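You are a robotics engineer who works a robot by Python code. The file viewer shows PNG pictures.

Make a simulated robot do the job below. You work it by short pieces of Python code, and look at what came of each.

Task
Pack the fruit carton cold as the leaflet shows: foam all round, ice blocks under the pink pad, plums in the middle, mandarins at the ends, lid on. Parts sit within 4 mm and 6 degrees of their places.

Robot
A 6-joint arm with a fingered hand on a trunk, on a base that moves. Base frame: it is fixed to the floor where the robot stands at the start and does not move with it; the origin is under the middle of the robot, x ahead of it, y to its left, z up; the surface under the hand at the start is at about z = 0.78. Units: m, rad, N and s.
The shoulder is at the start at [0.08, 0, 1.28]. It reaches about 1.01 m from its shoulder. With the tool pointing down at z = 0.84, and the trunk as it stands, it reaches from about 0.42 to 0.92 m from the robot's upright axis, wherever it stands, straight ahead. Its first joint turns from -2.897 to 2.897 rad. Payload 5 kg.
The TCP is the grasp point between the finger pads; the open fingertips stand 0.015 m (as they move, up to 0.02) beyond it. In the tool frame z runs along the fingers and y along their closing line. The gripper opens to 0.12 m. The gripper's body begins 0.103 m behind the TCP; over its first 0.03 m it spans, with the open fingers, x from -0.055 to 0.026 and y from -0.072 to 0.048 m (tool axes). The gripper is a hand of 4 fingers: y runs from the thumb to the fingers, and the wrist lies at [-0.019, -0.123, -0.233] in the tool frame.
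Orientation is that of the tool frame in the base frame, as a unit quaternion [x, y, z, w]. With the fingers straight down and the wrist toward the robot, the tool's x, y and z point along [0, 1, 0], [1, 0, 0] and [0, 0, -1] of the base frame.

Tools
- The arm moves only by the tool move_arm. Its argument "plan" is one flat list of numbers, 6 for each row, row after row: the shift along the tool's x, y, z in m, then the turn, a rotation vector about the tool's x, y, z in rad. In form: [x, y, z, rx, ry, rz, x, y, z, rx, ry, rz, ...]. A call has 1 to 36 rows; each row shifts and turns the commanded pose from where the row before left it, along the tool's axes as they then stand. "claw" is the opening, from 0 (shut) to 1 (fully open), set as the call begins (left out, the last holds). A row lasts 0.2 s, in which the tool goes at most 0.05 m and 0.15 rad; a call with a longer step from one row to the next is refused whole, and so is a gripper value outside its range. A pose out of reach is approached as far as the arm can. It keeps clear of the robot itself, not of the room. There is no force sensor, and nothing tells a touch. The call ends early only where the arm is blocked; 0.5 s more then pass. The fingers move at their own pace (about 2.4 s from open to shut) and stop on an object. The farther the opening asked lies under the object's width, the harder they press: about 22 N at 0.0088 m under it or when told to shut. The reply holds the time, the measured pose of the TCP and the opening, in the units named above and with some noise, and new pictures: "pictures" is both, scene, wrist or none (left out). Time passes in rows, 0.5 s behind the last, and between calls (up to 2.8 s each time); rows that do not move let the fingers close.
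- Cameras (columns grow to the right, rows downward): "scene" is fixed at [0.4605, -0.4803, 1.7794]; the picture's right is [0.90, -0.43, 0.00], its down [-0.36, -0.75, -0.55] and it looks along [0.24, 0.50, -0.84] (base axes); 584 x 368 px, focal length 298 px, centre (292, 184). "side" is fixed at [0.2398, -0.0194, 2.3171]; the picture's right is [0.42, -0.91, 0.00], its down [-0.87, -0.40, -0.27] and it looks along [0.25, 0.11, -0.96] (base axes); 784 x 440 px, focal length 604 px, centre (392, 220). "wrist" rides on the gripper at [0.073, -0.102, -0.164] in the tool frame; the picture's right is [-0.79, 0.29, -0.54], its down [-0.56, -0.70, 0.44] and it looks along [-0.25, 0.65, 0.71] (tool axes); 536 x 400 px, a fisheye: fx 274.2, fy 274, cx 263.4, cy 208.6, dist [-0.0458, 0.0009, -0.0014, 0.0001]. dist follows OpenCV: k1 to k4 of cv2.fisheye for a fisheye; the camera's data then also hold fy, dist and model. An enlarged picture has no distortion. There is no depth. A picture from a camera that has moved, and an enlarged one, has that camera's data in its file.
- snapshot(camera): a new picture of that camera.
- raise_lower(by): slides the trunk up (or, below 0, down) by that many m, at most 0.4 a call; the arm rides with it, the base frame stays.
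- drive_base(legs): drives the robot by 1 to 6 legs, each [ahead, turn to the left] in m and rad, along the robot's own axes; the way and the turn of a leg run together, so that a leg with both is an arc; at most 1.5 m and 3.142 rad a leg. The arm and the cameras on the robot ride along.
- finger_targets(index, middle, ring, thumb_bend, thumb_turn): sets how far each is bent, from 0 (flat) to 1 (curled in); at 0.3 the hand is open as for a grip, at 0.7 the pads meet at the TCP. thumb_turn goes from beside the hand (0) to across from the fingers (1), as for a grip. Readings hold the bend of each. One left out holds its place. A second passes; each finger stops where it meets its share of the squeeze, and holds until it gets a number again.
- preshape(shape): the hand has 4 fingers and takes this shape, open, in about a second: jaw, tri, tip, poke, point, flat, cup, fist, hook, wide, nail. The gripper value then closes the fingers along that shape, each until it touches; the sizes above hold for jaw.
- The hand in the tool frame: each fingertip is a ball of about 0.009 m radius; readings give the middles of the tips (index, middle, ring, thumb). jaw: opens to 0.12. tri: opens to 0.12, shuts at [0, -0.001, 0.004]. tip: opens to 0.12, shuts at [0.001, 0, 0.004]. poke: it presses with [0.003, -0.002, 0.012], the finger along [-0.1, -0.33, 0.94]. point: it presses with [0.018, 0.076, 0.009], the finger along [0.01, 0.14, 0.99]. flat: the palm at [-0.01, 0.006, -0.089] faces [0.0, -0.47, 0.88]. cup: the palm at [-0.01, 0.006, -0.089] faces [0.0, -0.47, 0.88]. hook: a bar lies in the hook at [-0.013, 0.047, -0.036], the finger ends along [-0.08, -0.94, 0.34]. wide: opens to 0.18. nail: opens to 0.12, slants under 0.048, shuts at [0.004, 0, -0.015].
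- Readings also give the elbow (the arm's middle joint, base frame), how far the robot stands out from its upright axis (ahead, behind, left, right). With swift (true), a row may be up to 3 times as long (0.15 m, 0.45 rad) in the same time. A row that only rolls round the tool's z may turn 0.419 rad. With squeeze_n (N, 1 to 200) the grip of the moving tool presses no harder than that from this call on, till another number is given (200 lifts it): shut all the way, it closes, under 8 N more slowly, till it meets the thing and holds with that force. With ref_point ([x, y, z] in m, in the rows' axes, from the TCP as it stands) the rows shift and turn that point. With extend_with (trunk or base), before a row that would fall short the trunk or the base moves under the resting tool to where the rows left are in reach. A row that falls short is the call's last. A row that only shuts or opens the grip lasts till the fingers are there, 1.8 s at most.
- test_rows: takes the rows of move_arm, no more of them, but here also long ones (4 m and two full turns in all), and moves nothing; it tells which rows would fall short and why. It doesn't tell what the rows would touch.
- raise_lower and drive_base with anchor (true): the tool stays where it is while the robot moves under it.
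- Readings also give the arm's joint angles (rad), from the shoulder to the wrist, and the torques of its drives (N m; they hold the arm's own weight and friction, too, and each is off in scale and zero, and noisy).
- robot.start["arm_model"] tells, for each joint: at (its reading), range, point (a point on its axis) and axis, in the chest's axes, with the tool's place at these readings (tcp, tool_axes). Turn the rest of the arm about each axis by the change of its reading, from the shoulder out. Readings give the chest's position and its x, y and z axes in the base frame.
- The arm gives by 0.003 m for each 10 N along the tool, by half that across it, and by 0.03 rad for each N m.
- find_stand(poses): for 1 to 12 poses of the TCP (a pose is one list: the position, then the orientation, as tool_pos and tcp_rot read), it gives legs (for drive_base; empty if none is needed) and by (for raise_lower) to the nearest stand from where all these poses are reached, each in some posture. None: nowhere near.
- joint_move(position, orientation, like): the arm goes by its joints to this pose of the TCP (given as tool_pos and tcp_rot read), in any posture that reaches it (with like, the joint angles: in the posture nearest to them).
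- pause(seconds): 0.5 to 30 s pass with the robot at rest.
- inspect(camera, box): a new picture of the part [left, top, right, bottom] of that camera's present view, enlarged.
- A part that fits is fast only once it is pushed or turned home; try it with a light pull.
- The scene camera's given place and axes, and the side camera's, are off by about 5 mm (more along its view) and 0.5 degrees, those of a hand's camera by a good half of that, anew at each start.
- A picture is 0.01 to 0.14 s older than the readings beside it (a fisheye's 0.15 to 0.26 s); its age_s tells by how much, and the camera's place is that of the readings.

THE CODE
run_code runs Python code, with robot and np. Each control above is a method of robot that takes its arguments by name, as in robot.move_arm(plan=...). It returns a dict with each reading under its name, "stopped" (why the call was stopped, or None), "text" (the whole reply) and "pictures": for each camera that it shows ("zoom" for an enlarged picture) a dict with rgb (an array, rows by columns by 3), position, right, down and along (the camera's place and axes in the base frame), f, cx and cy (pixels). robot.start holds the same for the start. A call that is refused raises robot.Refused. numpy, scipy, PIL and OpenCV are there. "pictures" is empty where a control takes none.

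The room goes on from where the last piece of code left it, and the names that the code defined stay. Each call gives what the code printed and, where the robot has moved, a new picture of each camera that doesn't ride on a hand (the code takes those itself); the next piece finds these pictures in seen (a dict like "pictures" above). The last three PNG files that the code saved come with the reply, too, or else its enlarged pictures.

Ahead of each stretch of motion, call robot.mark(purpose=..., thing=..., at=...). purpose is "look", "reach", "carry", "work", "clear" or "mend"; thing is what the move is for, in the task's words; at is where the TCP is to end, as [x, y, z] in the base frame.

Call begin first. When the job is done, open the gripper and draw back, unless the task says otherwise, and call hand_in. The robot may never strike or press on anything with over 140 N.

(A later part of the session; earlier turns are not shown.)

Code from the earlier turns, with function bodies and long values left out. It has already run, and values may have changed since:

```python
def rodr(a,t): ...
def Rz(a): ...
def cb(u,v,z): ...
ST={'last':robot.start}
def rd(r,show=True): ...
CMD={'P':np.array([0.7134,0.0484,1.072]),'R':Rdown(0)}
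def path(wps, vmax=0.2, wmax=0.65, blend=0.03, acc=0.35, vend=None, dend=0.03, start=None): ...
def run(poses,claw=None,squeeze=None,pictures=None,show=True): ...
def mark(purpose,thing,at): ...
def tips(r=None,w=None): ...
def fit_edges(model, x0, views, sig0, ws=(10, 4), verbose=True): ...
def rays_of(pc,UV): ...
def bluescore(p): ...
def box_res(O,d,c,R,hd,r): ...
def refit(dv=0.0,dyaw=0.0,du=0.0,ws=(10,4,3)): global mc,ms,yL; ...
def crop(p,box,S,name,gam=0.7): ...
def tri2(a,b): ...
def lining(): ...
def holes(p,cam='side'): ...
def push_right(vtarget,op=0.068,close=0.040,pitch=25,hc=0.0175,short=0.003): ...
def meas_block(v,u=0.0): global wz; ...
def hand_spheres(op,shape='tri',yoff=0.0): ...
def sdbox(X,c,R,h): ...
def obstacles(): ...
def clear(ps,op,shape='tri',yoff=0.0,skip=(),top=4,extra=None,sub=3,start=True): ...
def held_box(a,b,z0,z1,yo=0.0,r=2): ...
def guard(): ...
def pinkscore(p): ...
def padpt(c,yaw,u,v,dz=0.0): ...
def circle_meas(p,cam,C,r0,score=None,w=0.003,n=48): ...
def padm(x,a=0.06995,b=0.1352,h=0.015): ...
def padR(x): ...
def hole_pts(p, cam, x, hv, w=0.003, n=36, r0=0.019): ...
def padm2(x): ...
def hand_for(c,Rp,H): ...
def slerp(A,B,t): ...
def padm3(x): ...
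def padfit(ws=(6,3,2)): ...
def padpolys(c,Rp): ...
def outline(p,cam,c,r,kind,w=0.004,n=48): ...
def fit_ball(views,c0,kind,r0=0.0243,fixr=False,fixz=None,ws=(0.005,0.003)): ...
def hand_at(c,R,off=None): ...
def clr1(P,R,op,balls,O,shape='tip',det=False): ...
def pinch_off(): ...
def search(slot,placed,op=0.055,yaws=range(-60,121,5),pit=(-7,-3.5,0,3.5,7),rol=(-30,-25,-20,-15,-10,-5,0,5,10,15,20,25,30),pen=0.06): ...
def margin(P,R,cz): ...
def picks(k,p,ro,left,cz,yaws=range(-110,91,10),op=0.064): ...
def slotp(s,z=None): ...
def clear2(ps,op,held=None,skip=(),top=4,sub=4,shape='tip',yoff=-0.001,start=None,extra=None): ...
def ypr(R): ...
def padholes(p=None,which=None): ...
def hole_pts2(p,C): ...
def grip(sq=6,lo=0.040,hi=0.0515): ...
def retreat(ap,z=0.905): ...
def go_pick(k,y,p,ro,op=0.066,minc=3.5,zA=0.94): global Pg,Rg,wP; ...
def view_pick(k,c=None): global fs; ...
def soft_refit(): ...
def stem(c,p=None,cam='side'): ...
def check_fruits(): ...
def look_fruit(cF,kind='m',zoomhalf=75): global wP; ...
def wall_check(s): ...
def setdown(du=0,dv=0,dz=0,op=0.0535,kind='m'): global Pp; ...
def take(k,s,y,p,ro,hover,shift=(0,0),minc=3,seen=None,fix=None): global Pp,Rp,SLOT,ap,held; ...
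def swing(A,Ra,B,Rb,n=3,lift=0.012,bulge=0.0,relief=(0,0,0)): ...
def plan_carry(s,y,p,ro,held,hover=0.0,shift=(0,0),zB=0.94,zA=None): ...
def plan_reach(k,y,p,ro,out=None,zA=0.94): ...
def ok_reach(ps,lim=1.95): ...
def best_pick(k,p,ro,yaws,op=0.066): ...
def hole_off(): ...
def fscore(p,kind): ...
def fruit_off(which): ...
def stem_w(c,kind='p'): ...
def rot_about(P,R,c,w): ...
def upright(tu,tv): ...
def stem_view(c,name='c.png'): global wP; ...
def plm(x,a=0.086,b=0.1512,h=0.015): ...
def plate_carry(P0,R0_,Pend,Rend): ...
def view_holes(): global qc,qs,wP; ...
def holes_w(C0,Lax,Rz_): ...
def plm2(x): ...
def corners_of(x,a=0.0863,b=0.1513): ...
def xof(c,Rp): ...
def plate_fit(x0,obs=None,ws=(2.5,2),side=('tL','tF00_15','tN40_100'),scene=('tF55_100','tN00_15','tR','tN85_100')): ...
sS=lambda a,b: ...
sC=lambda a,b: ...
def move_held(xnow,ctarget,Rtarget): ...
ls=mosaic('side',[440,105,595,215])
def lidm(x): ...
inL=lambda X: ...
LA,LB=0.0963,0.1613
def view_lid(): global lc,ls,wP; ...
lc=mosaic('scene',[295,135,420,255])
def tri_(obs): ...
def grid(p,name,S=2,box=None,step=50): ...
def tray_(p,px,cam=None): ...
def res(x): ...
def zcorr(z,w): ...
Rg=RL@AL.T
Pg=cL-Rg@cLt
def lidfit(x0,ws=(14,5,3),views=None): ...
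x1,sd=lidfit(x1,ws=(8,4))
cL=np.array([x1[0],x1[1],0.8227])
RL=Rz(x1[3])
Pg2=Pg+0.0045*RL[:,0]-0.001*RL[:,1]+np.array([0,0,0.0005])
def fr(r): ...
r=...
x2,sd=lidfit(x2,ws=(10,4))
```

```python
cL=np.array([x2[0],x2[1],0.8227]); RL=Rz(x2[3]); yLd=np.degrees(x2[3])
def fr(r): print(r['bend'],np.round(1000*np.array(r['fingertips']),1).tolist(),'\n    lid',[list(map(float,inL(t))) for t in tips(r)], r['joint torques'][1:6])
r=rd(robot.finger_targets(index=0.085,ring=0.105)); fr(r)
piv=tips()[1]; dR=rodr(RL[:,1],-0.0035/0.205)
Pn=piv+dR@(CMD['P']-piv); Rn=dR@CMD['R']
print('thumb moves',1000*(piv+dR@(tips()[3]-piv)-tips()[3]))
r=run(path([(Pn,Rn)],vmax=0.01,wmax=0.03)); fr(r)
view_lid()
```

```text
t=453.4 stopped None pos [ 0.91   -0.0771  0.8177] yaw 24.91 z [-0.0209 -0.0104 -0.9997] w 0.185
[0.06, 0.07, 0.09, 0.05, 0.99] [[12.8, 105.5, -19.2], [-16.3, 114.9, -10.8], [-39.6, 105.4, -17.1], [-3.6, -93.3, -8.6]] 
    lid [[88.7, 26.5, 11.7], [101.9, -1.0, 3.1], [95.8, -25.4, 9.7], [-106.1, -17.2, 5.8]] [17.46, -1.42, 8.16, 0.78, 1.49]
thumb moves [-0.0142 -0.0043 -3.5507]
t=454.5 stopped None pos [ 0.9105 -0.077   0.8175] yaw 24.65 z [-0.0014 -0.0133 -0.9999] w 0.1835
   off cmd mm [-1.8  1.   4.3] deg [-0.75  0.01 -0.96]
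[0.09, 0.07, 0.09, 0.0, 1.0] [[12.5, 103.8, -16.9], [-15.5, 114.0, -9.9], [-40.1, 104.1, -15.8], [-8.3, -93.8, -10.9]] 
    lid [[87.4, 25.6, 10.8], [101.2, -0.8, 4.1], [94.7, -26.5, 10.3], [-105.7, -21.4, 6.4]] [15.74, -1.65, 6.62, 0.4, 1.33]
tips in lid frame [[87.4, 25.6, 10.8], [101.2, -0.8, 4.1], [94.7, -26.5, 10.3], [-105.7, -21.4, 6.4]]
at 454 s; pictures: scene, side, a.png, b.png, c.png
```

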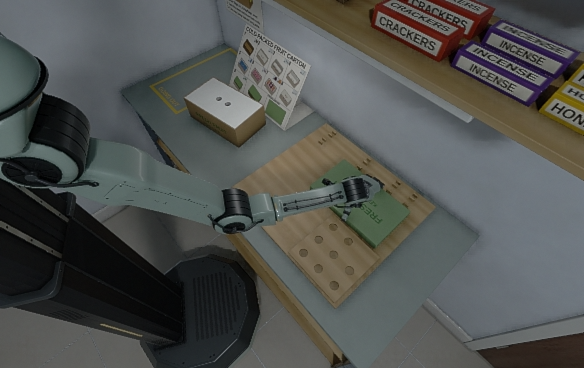

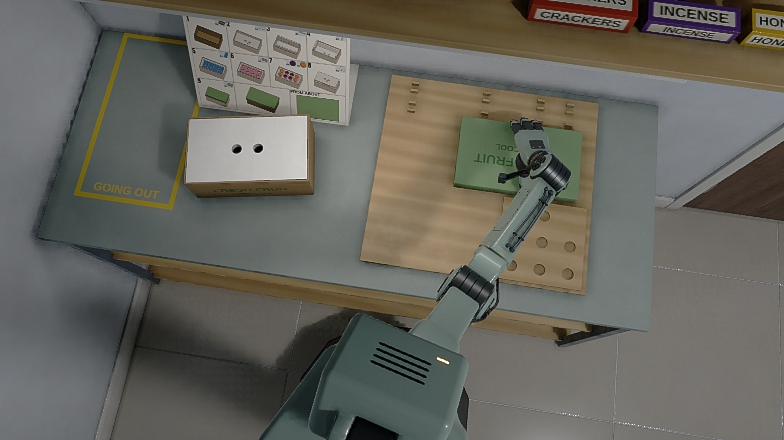

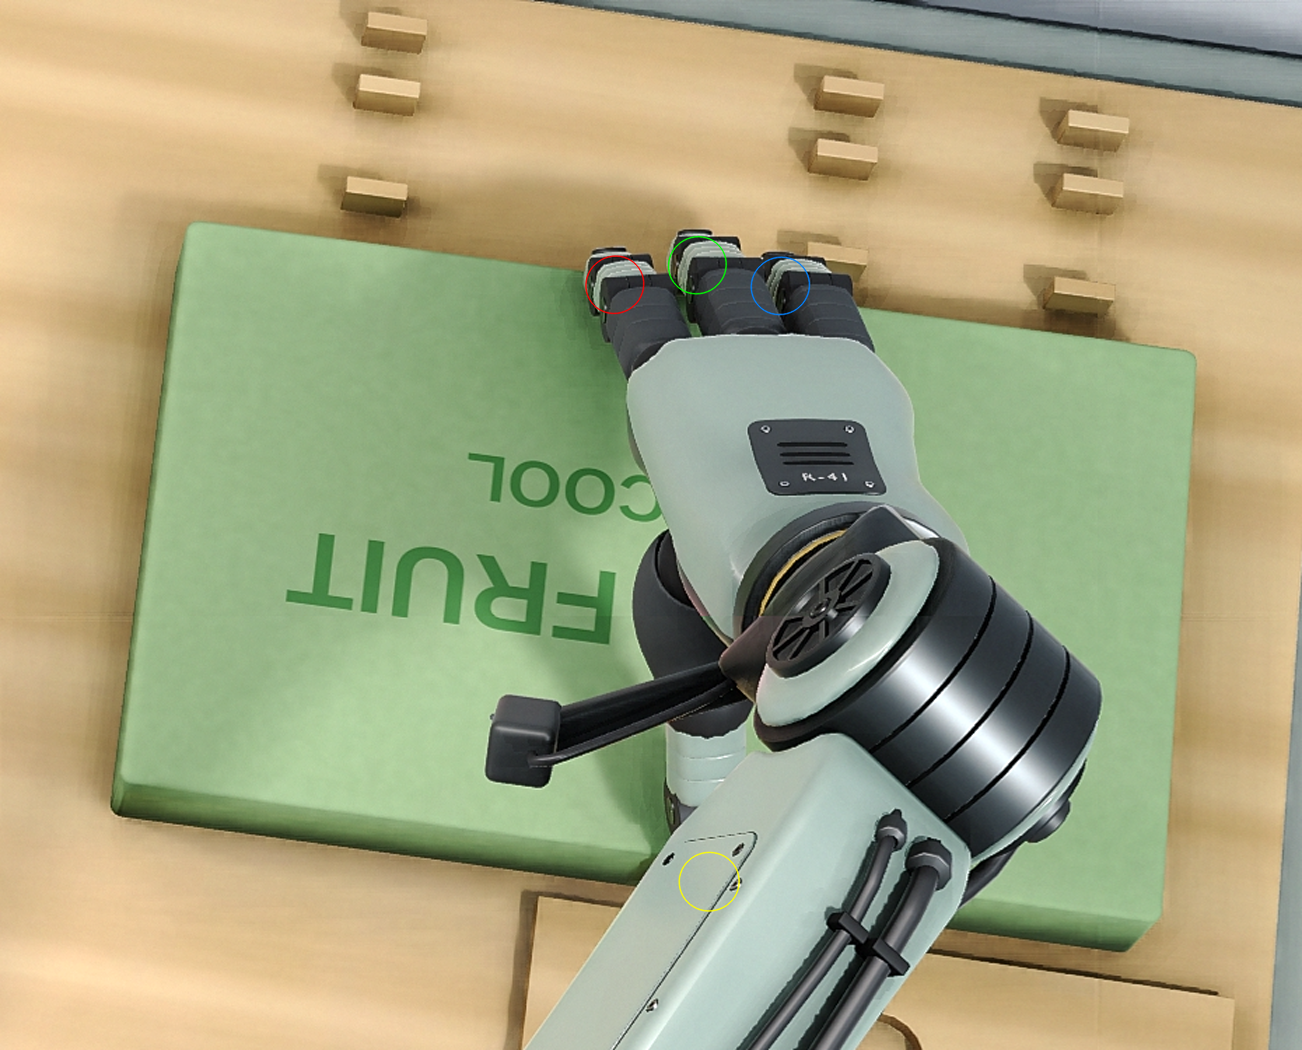

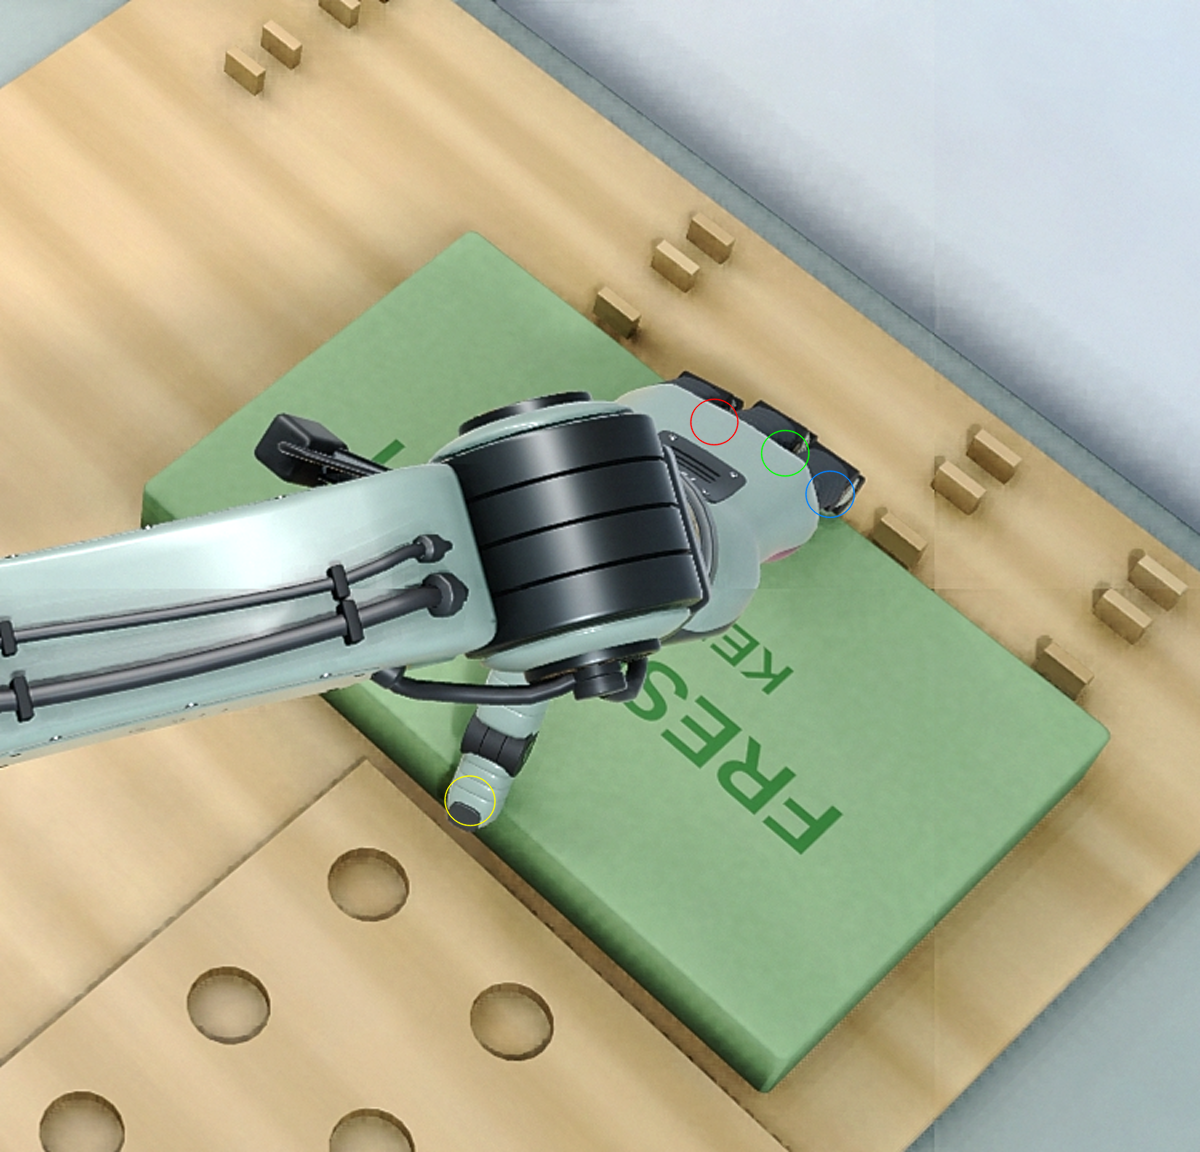

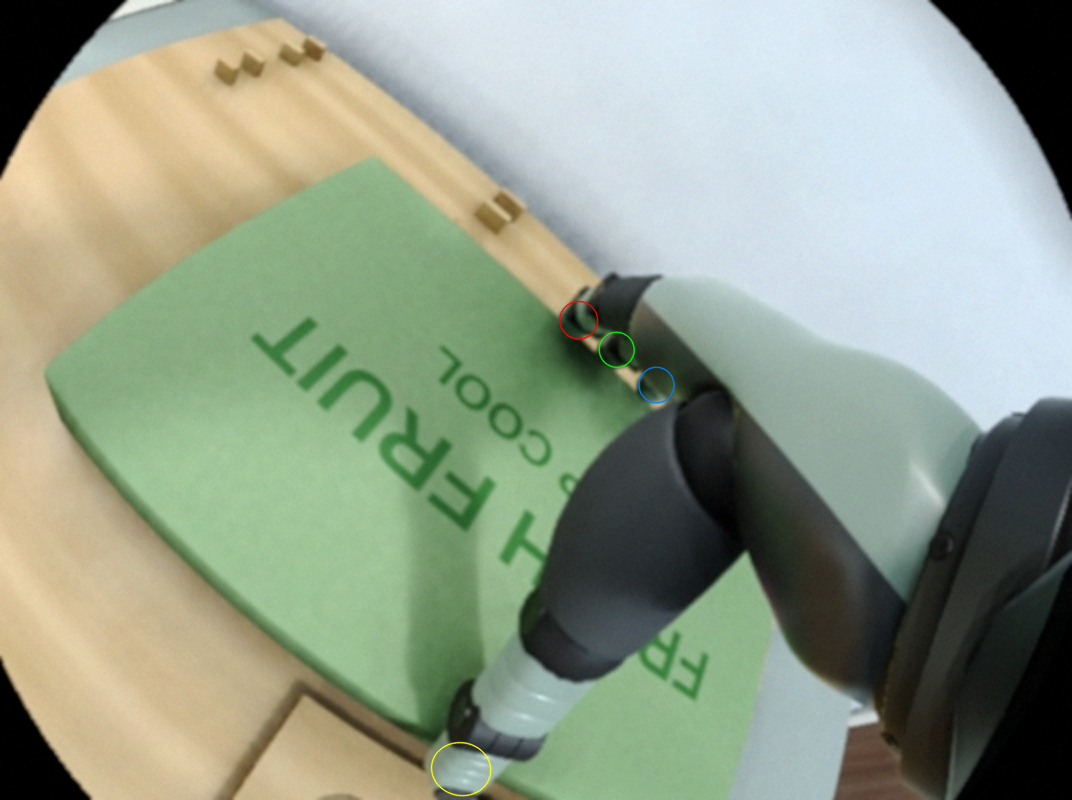

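```python
Pl=CMD['P']+np.array([0,0,0.015])
mark('carry','lid',cb(0,0,0.887))
r=run(path([(Pl,CMD['R'])],vmax=0.018)); fr(r)
view_lid()
```

```text
t=456.0 stopped None pos [ 0.9124 -0.0767  0.8299] yaw 25.42 z [-0.0047 -0.0112 -0.9999] w 0.1777
   off cmd mm [0.1 1.3 1.7] deg [-0.63  0.21 -0.19]
[0.06, 0.1, 0.1, 0.23, 1.0] [[12.9, 106.8, -20.5], [-15.3, 107.4, -6.1], [-40.1, 103.0, -15.0], [-11.1, -84.2, -4.6]] 
    lid [[91.9, 27.5, 26.6], [96.5, -0.4, 12.4], [95.9, -25.5, 21.6], [-93.6, -24.4, 12.7]] [16.51, -1.32, 8.65, 1.15, 0.69]
tips in lid frame [[91.9, 27.5, 26.6], [96.5, -0.4, 12.4], [95.9, -25.5, 21.6], [-93.6, -24.4, 12.7]]
at 456 s; pictures: scene, side, a.png, b.png, c.png
```

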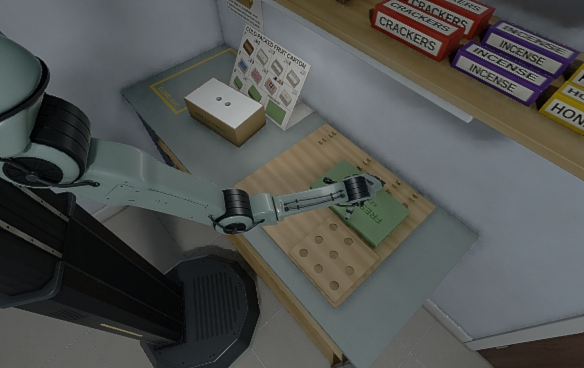

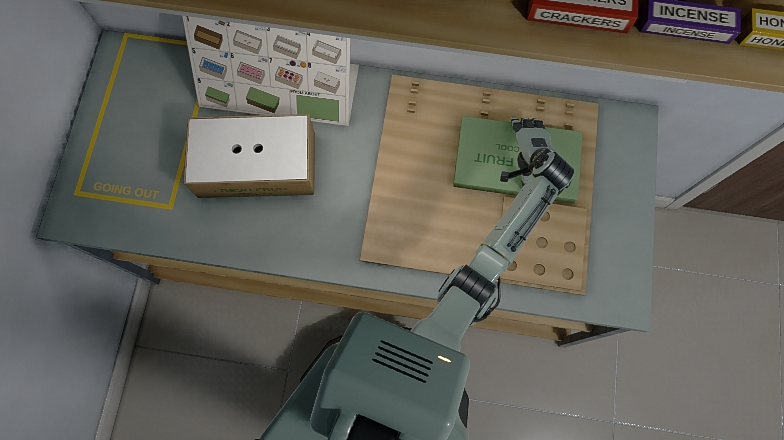

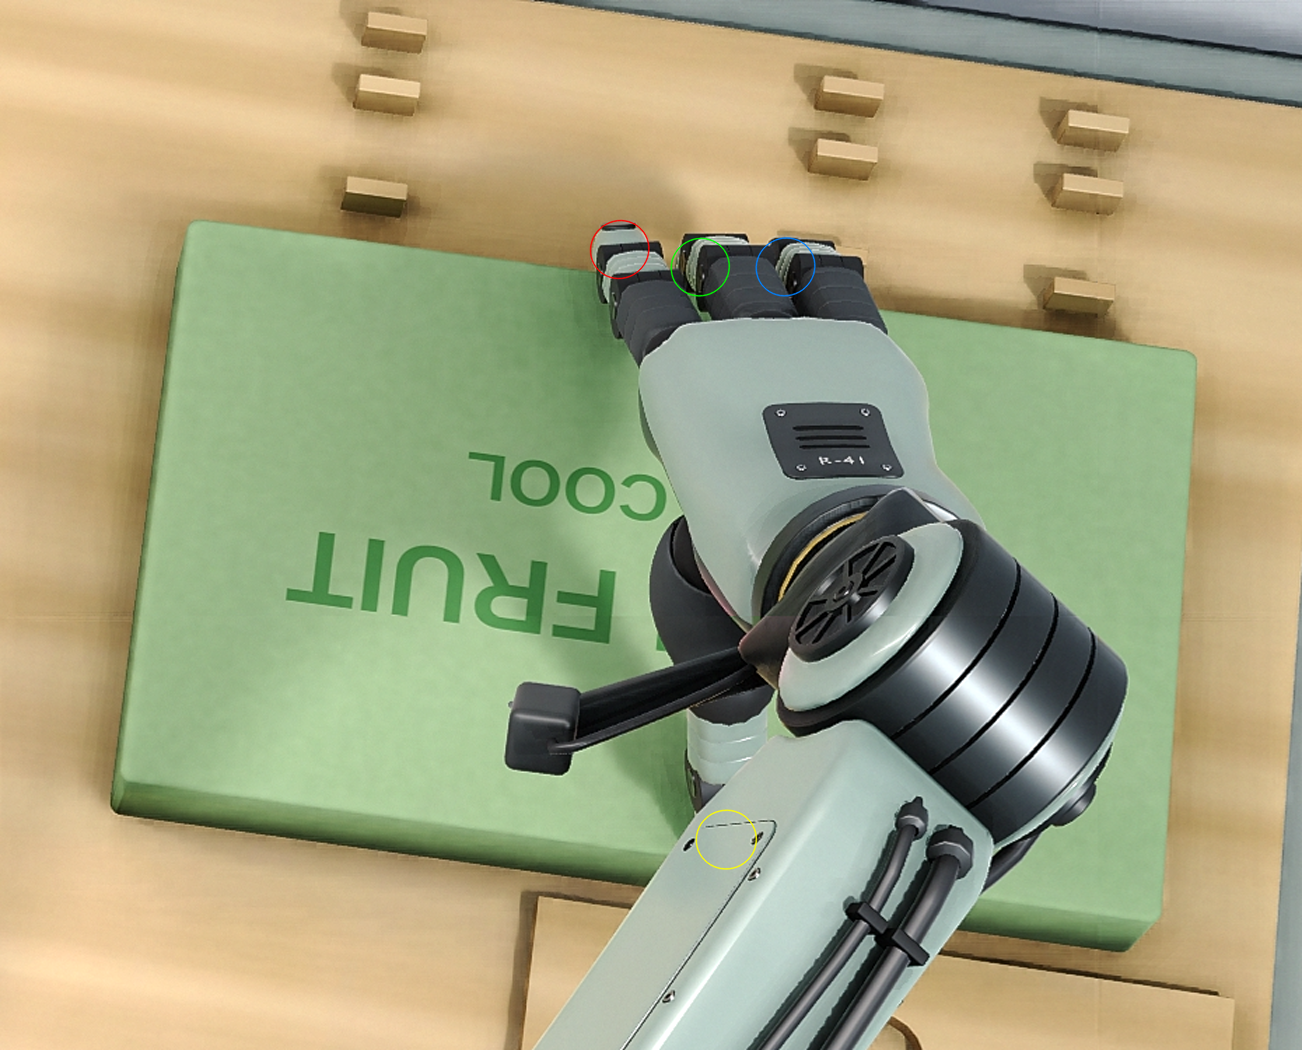

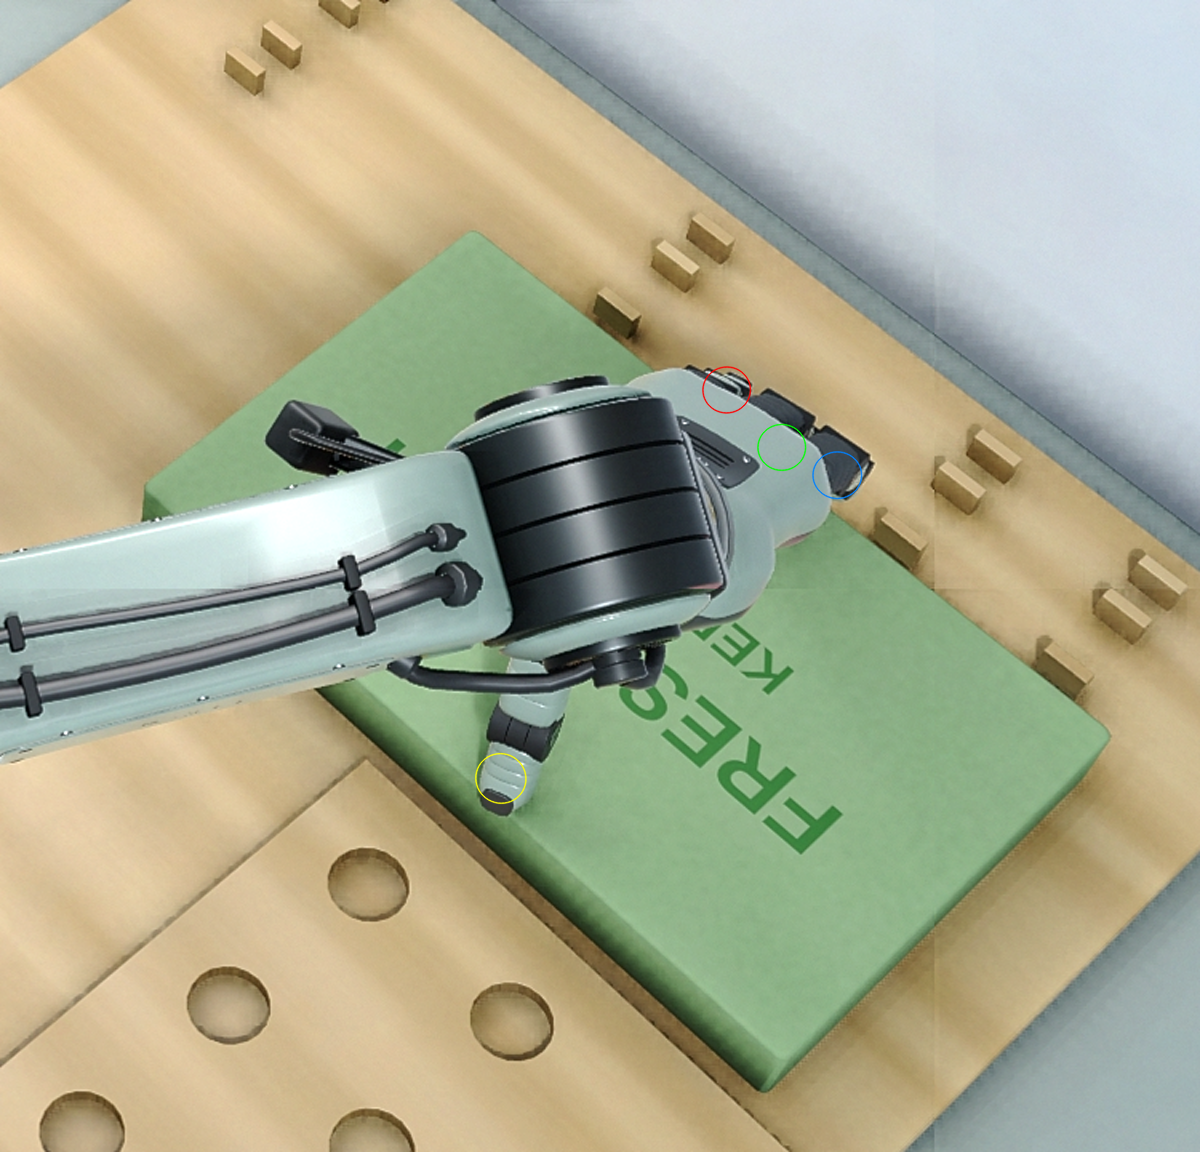

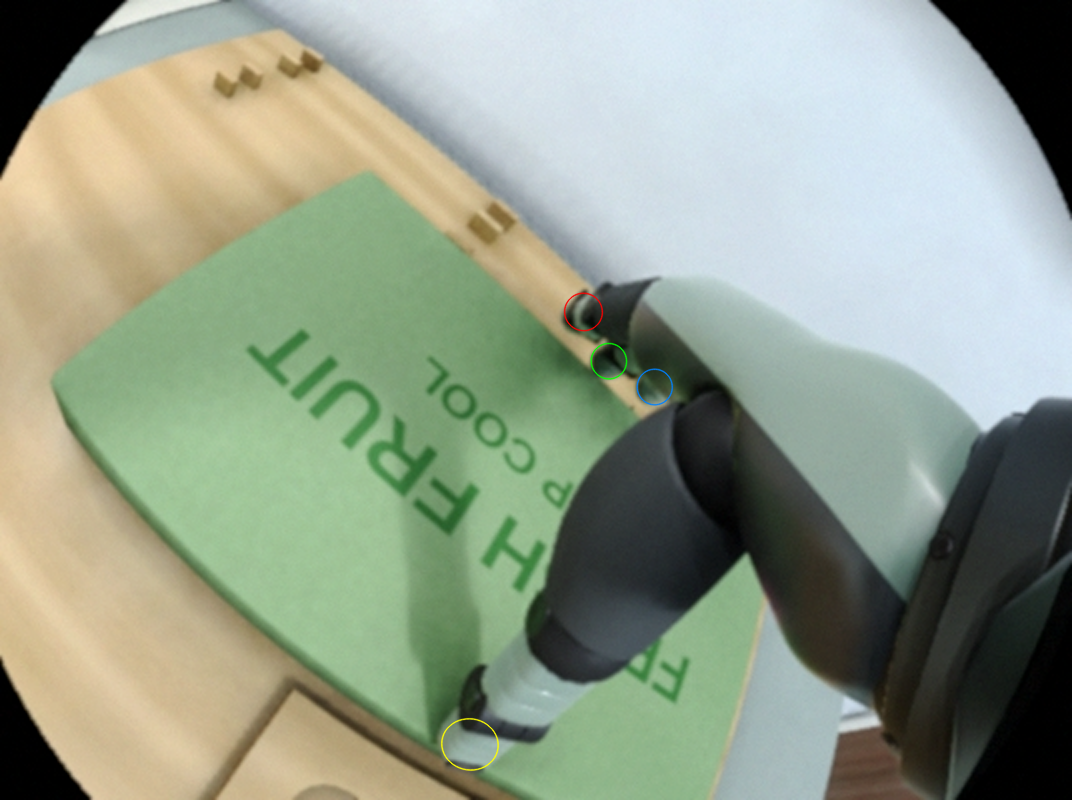

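```python
mark('mend','lid',cL)
FT=dict(index=0.06,middle=0.03,ring=0.075,thumb_bend=0.0,thumb_turn=0.92)
r=rd(robot.finger_targets(**FT)); fr(r)
for k in range(6):
    b0=np.array(r['fingertips']); r=rd(robot.pause(seconds=0.5),show=False); fr(r)
    if np.abs(np.array(r['fingertips'])-b0).max()<0.0012: break
view_lid()
x3,sd=lidfit(x2,ws=(8,4)); print(x3,inL(x3[:3]),np.degrees(x3[3]))
```

```text
t=457.3 stopped None pos [ 0.9123 -0.0777  0.8279] yaw 25.48 z [ 0.  0. -1.] w 0.1864
[0.06, 0.02, 0.07, 0.07, 0.95] [[13.9, 108.9, -22.4], [-13.8, 124.6, -19.1], [-40.8, 107.4, -19.7], [6.1, -92.6, -8.4]] 
    lid [[93.3, 27.8, 27.6], [112.9, 2.7, 24.3], [99.9, -26.5, 24.9], [-104.9, -9.7, 13.6]] [18.49, -1.58, 9.45, 1.41, 0.63]
[0.06, 0.03, 0.07, 0.06, 0.91] [[13.7, 107.9, -21.3], [-13.8, 121.7, -17.7], [-40.8, 107.4, -19.7], [14.3, -93.0, -8.1]] 
    lid [[92.4, 27.4, 26.4], [110.1, 2.3, 22.8], [100.0, -26.5, 24.8], [-106.4, -1.6, 13.2]] [18.49, -1.53, 9.17, 1.44, 0.64]
[0.06, 0.03, 0.07, 0.04, 0.89] [[13.7, 107.9, -21.3], [-13.8, 121.7, -17.7], [-40.8, 107.4, -19.7], [16.6, -94.8, -8.9]] 
    lid [[92.5, 27.4, 26.4], [110.2, 2.3, 22.8], [100.1, -26.6, 24.8], [-108.4, 0.3, 14.0]] [18.39, -1.55, 9.32, 1.44, 0.69]
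[0.06, 0.03, 0.07, 0.04, 0.89] [[13.7, 107.9, -21.3], [-13.8, 121.7, -17.7], [-40.8, 107.4, -19.7], [16.6, -94.8, -8.9]] 
    lid [[92.5, 27.4, 26.4], [110.2, 2.3, 22.8], [100.1, -26.6, 24.8], [-108.4, 0.3, 14.0]] [18.3, -1.28, 9.25, 1.42, 0.68]
tips in lid frame [[92.5, 27.4, 26.4], [110.2, 2.3, 22.8], [100.1, -26.6, 24.8], [-108.4, 0.3, 14.0]]
si:tF(n29 -0.1/0.4) si:tL(n38 1.9/0.3) si:tR(n40 0.8/0.2) si:bNl(n40 -0.0/0.1) sc:tF(n28 0.0/0.4) sc:tL(n40 -0.1/0.1) sc:tR(n32 2.7/0.3)
[ 0.9239 -0.0723  0.8231  0.2943  0.0963  0.1613  0.7876] [ 0.3 -0.2  0.4] 16.861645371650024
at 459 s; pictures: scene, side, a.png, b.png, c.png
```

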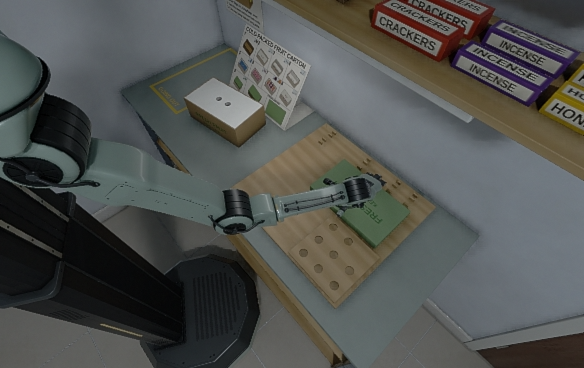

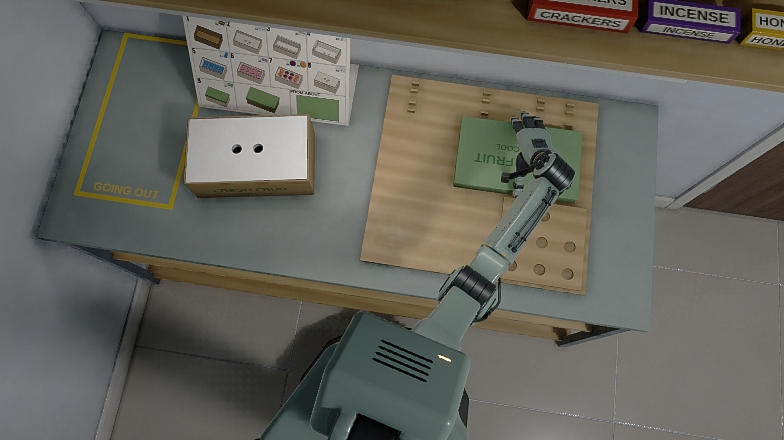

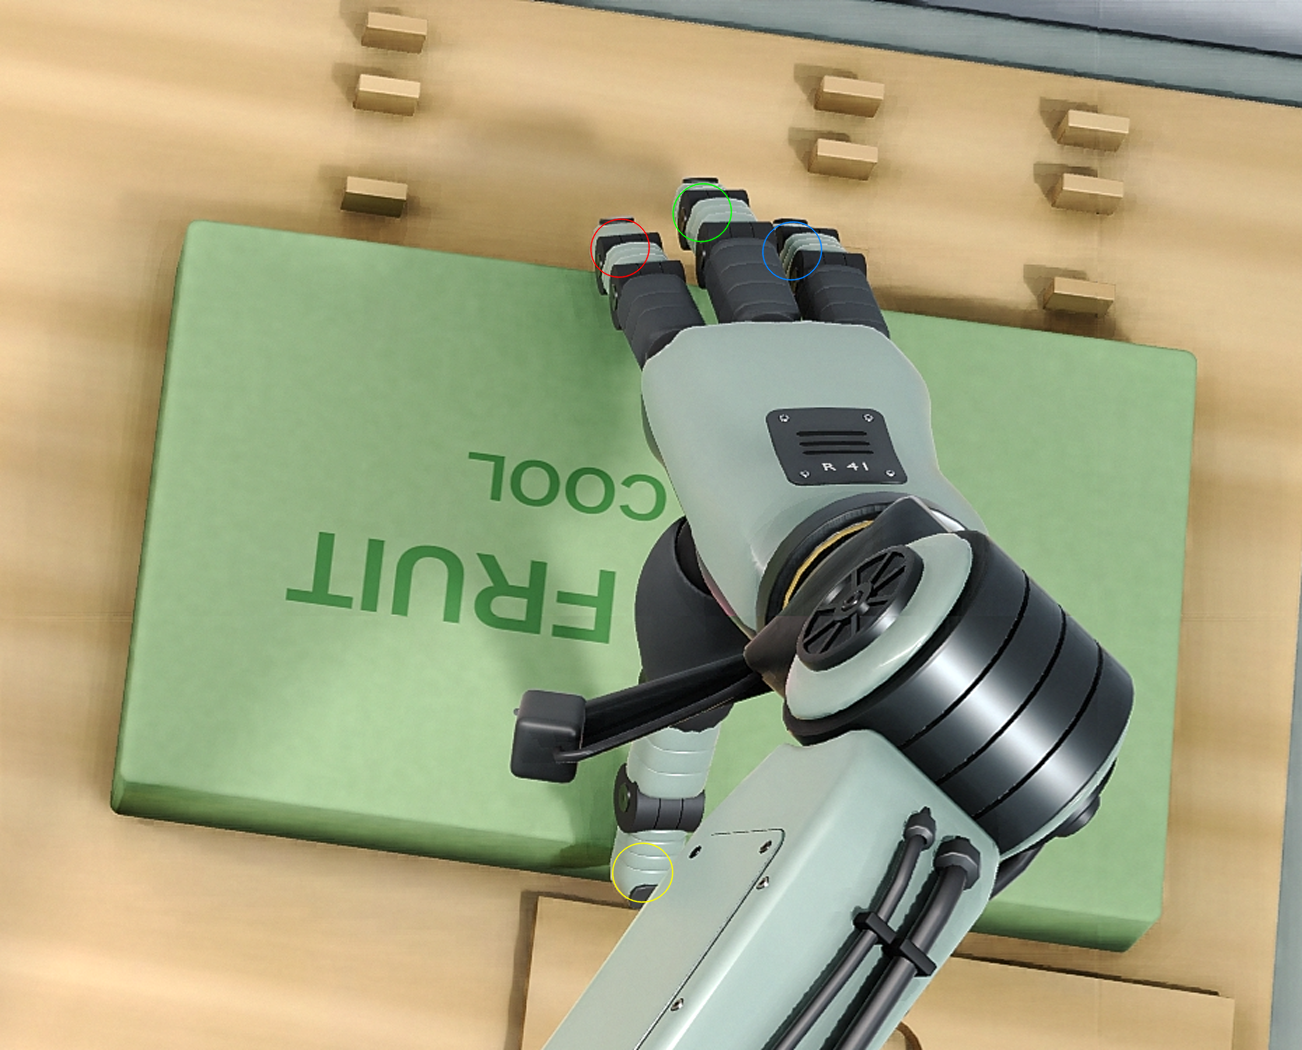

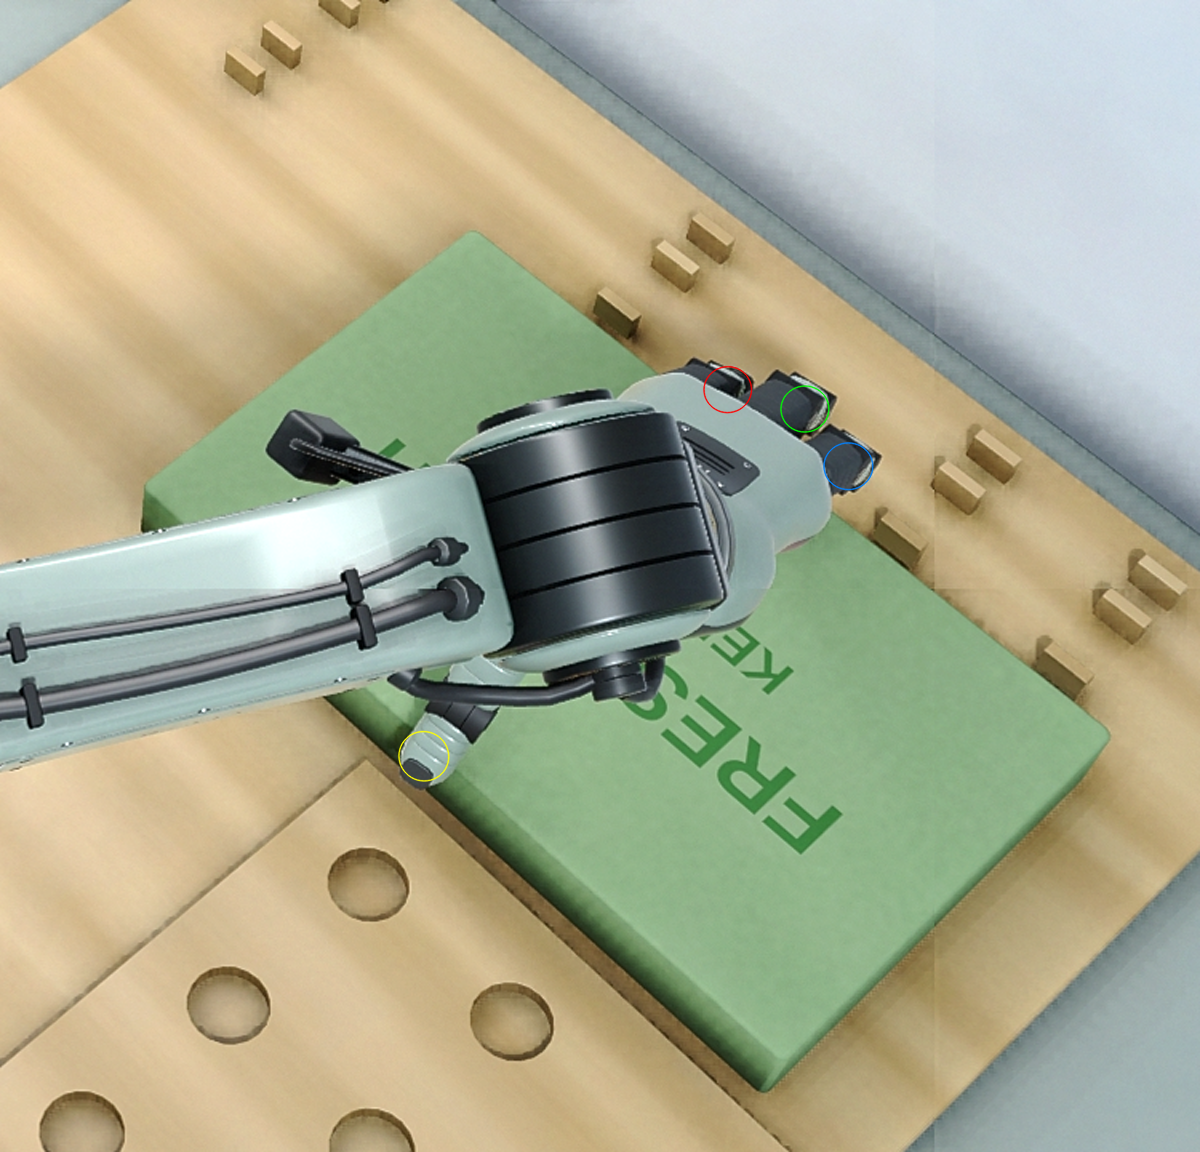

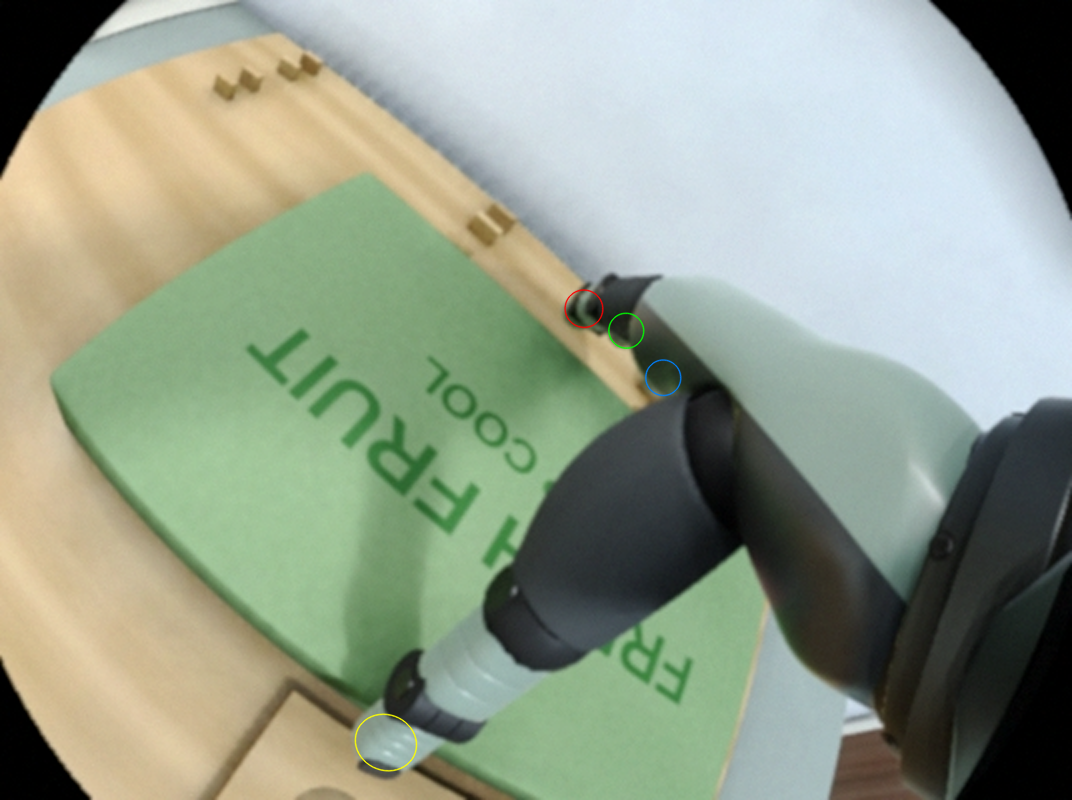

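```python
cL=np.array([x3[0],x3[1],0.8227]); RL=Rz(x3[3]); yLd=np.degrees(x3[3])
T=tips(); piv=T[3]; dR=rodr(RL[:,1],0.0015/0.21)
Pn=piv+dR@(CMD['P']-piv)-0.0008*RL[:,0]-0.0006*RL[:,1]+np.array([0,0,-0.013]); Rn=dR@CMD['R']
mark('mend','lid',Pn)
r=run(path([(Pn,Rn)],vmax=0.016),squeeze=200); fr(r)
FT['middle']=0.3
r=rd(robot.finger_targets(**FT)); fr(r)
```

```text
t=460.2 stopped None pos [ 0.9102 -0.0784  0.8156] yaw 25.73 z [-0.0053 -0.0085 -1.    ] w 0.187
   off cmd mm [-1.4  0.5  1. ] deg [-0.35 -0.15  0.12]
[0.06, 0.03, 0.07, 0.06, 0.89] [[13.7, 107.9, -21.3], [-13.8, 121.7, -17.7], [-41.2, 108.5, -18.4], [17.9, -93.0, -8.5]] 
    lid [[89.8, 28.5, 13.2], [107.7, 3.4, 9.6], [98.8, -25.7, 10.6], [-109.4, 1.5, 2.1]] [17.93, -1.29, 8.65, 1.54, 0.66]
t=461.5 stopped None pos [ 0.9132 -0.0788  0.8171] yaw 25.99 z [-0.0017  0.0011 -1.    ] w 0.1894
[0.06, 0.1, 0.07, 0.02, 0.83] [[13.7, 107.9, -21.3], [-16.5, 109.3, -7.1], [-41.2, 108.5, -18.4], [29.1, -95.6, -12.5]] 
    lid [[92.3, 27.5, 15.6], [98.4, -2.1, 1.4], [101.6, -26.6, 12.6], [-111.1, 10.4, 7.1]] [14.78, -1.58, 7.16, 0.4, 0.08]
at 461 s; pictures: scene, side
```

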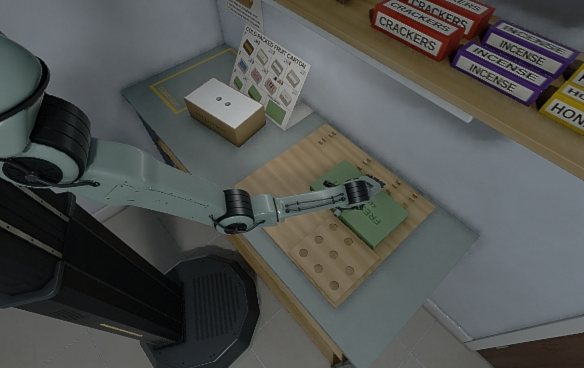

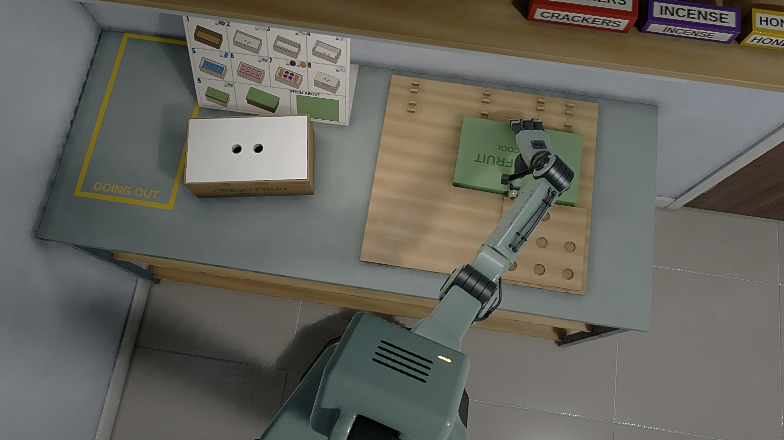

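```python
view_lid()
def lid6(x): 
    E=plm(x,LA-0.0003,LB-0.0003,0.0342); A,B=E['bN']; E['bNl']=(A+(B-A)*0.62,B); E['bNr']=(A,A+(B-A)*0.4); return E
x4=x3.copy(); x4[:2]+=-0.003*RL[:2,0]-0.001*RL[:2,1]; x4[3]-=0.017
x4,sd=lidfit(x4,ws=(12,4)); print(x4,inL(x4[:3]),np.degrees(x4[3]))
y0=np.array([x4[0],x4[1],0.8224,0,0,x4[3]])
y,sd=fit_edges(lid6,y0,[(ls,'side',{'tF':0,'tL':0,'tR':0,'bNl':0},1.0),(lc,'scene',{'tF':0,'tL':0,'tR':0,'bNr':0,'bR':0},1.5)],[0.01,0.01,0.01,0.05,0.05,0.03],ws=(6,3))
print(y,np.degrees(y[3:]),sd)
```

```text
tips in lid frame [[92.3, 27.5, 15.6], [98.4, -2.1, 1.4], [101.6, -26.6, 12.6], [-111.1, 10.4, 7.1]]
si:tF(n30 -0.1/0.4) si:tL(n40 2.3/0.4) si:tR(n40 0.9/0.2) si:bNl(n40 -0.0/0.1) sc:tF(n29 0.1/0.4) sc:tL(n40 -0.3/0.1) sc:tR(n37 2.6/0.3)
[ 0.9204 -0.0738  0.8232  0.2628  0.0963  0.1613  0.7876] [-3.8 -0.4  0.5] 15.059384430062641
si:tF(n29 0.0/0.4) si:tL(n40 2.3/0.4) si:tR(n40 0.6/0.5) si:bNl(n40 -0.3/0.1) sc:tF(n29 0.1/0.4) sc:tL(n40 0.8/0.1) sc:tR(n35 2.6/0.5) sc:bNr(n40 1.2/1.2) sc:bR(n40 1.9/0.4)
[ 0.9204 -0.0738  0.8219 -0.0045 -0.0065  0.2597] [-0.2562 -0.3698 14.8825] [0.0003 0.0002 0.0006 0.0039 0.0047 0.0018]
at 461 s; pictures: a.png, b.png, c.png
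```

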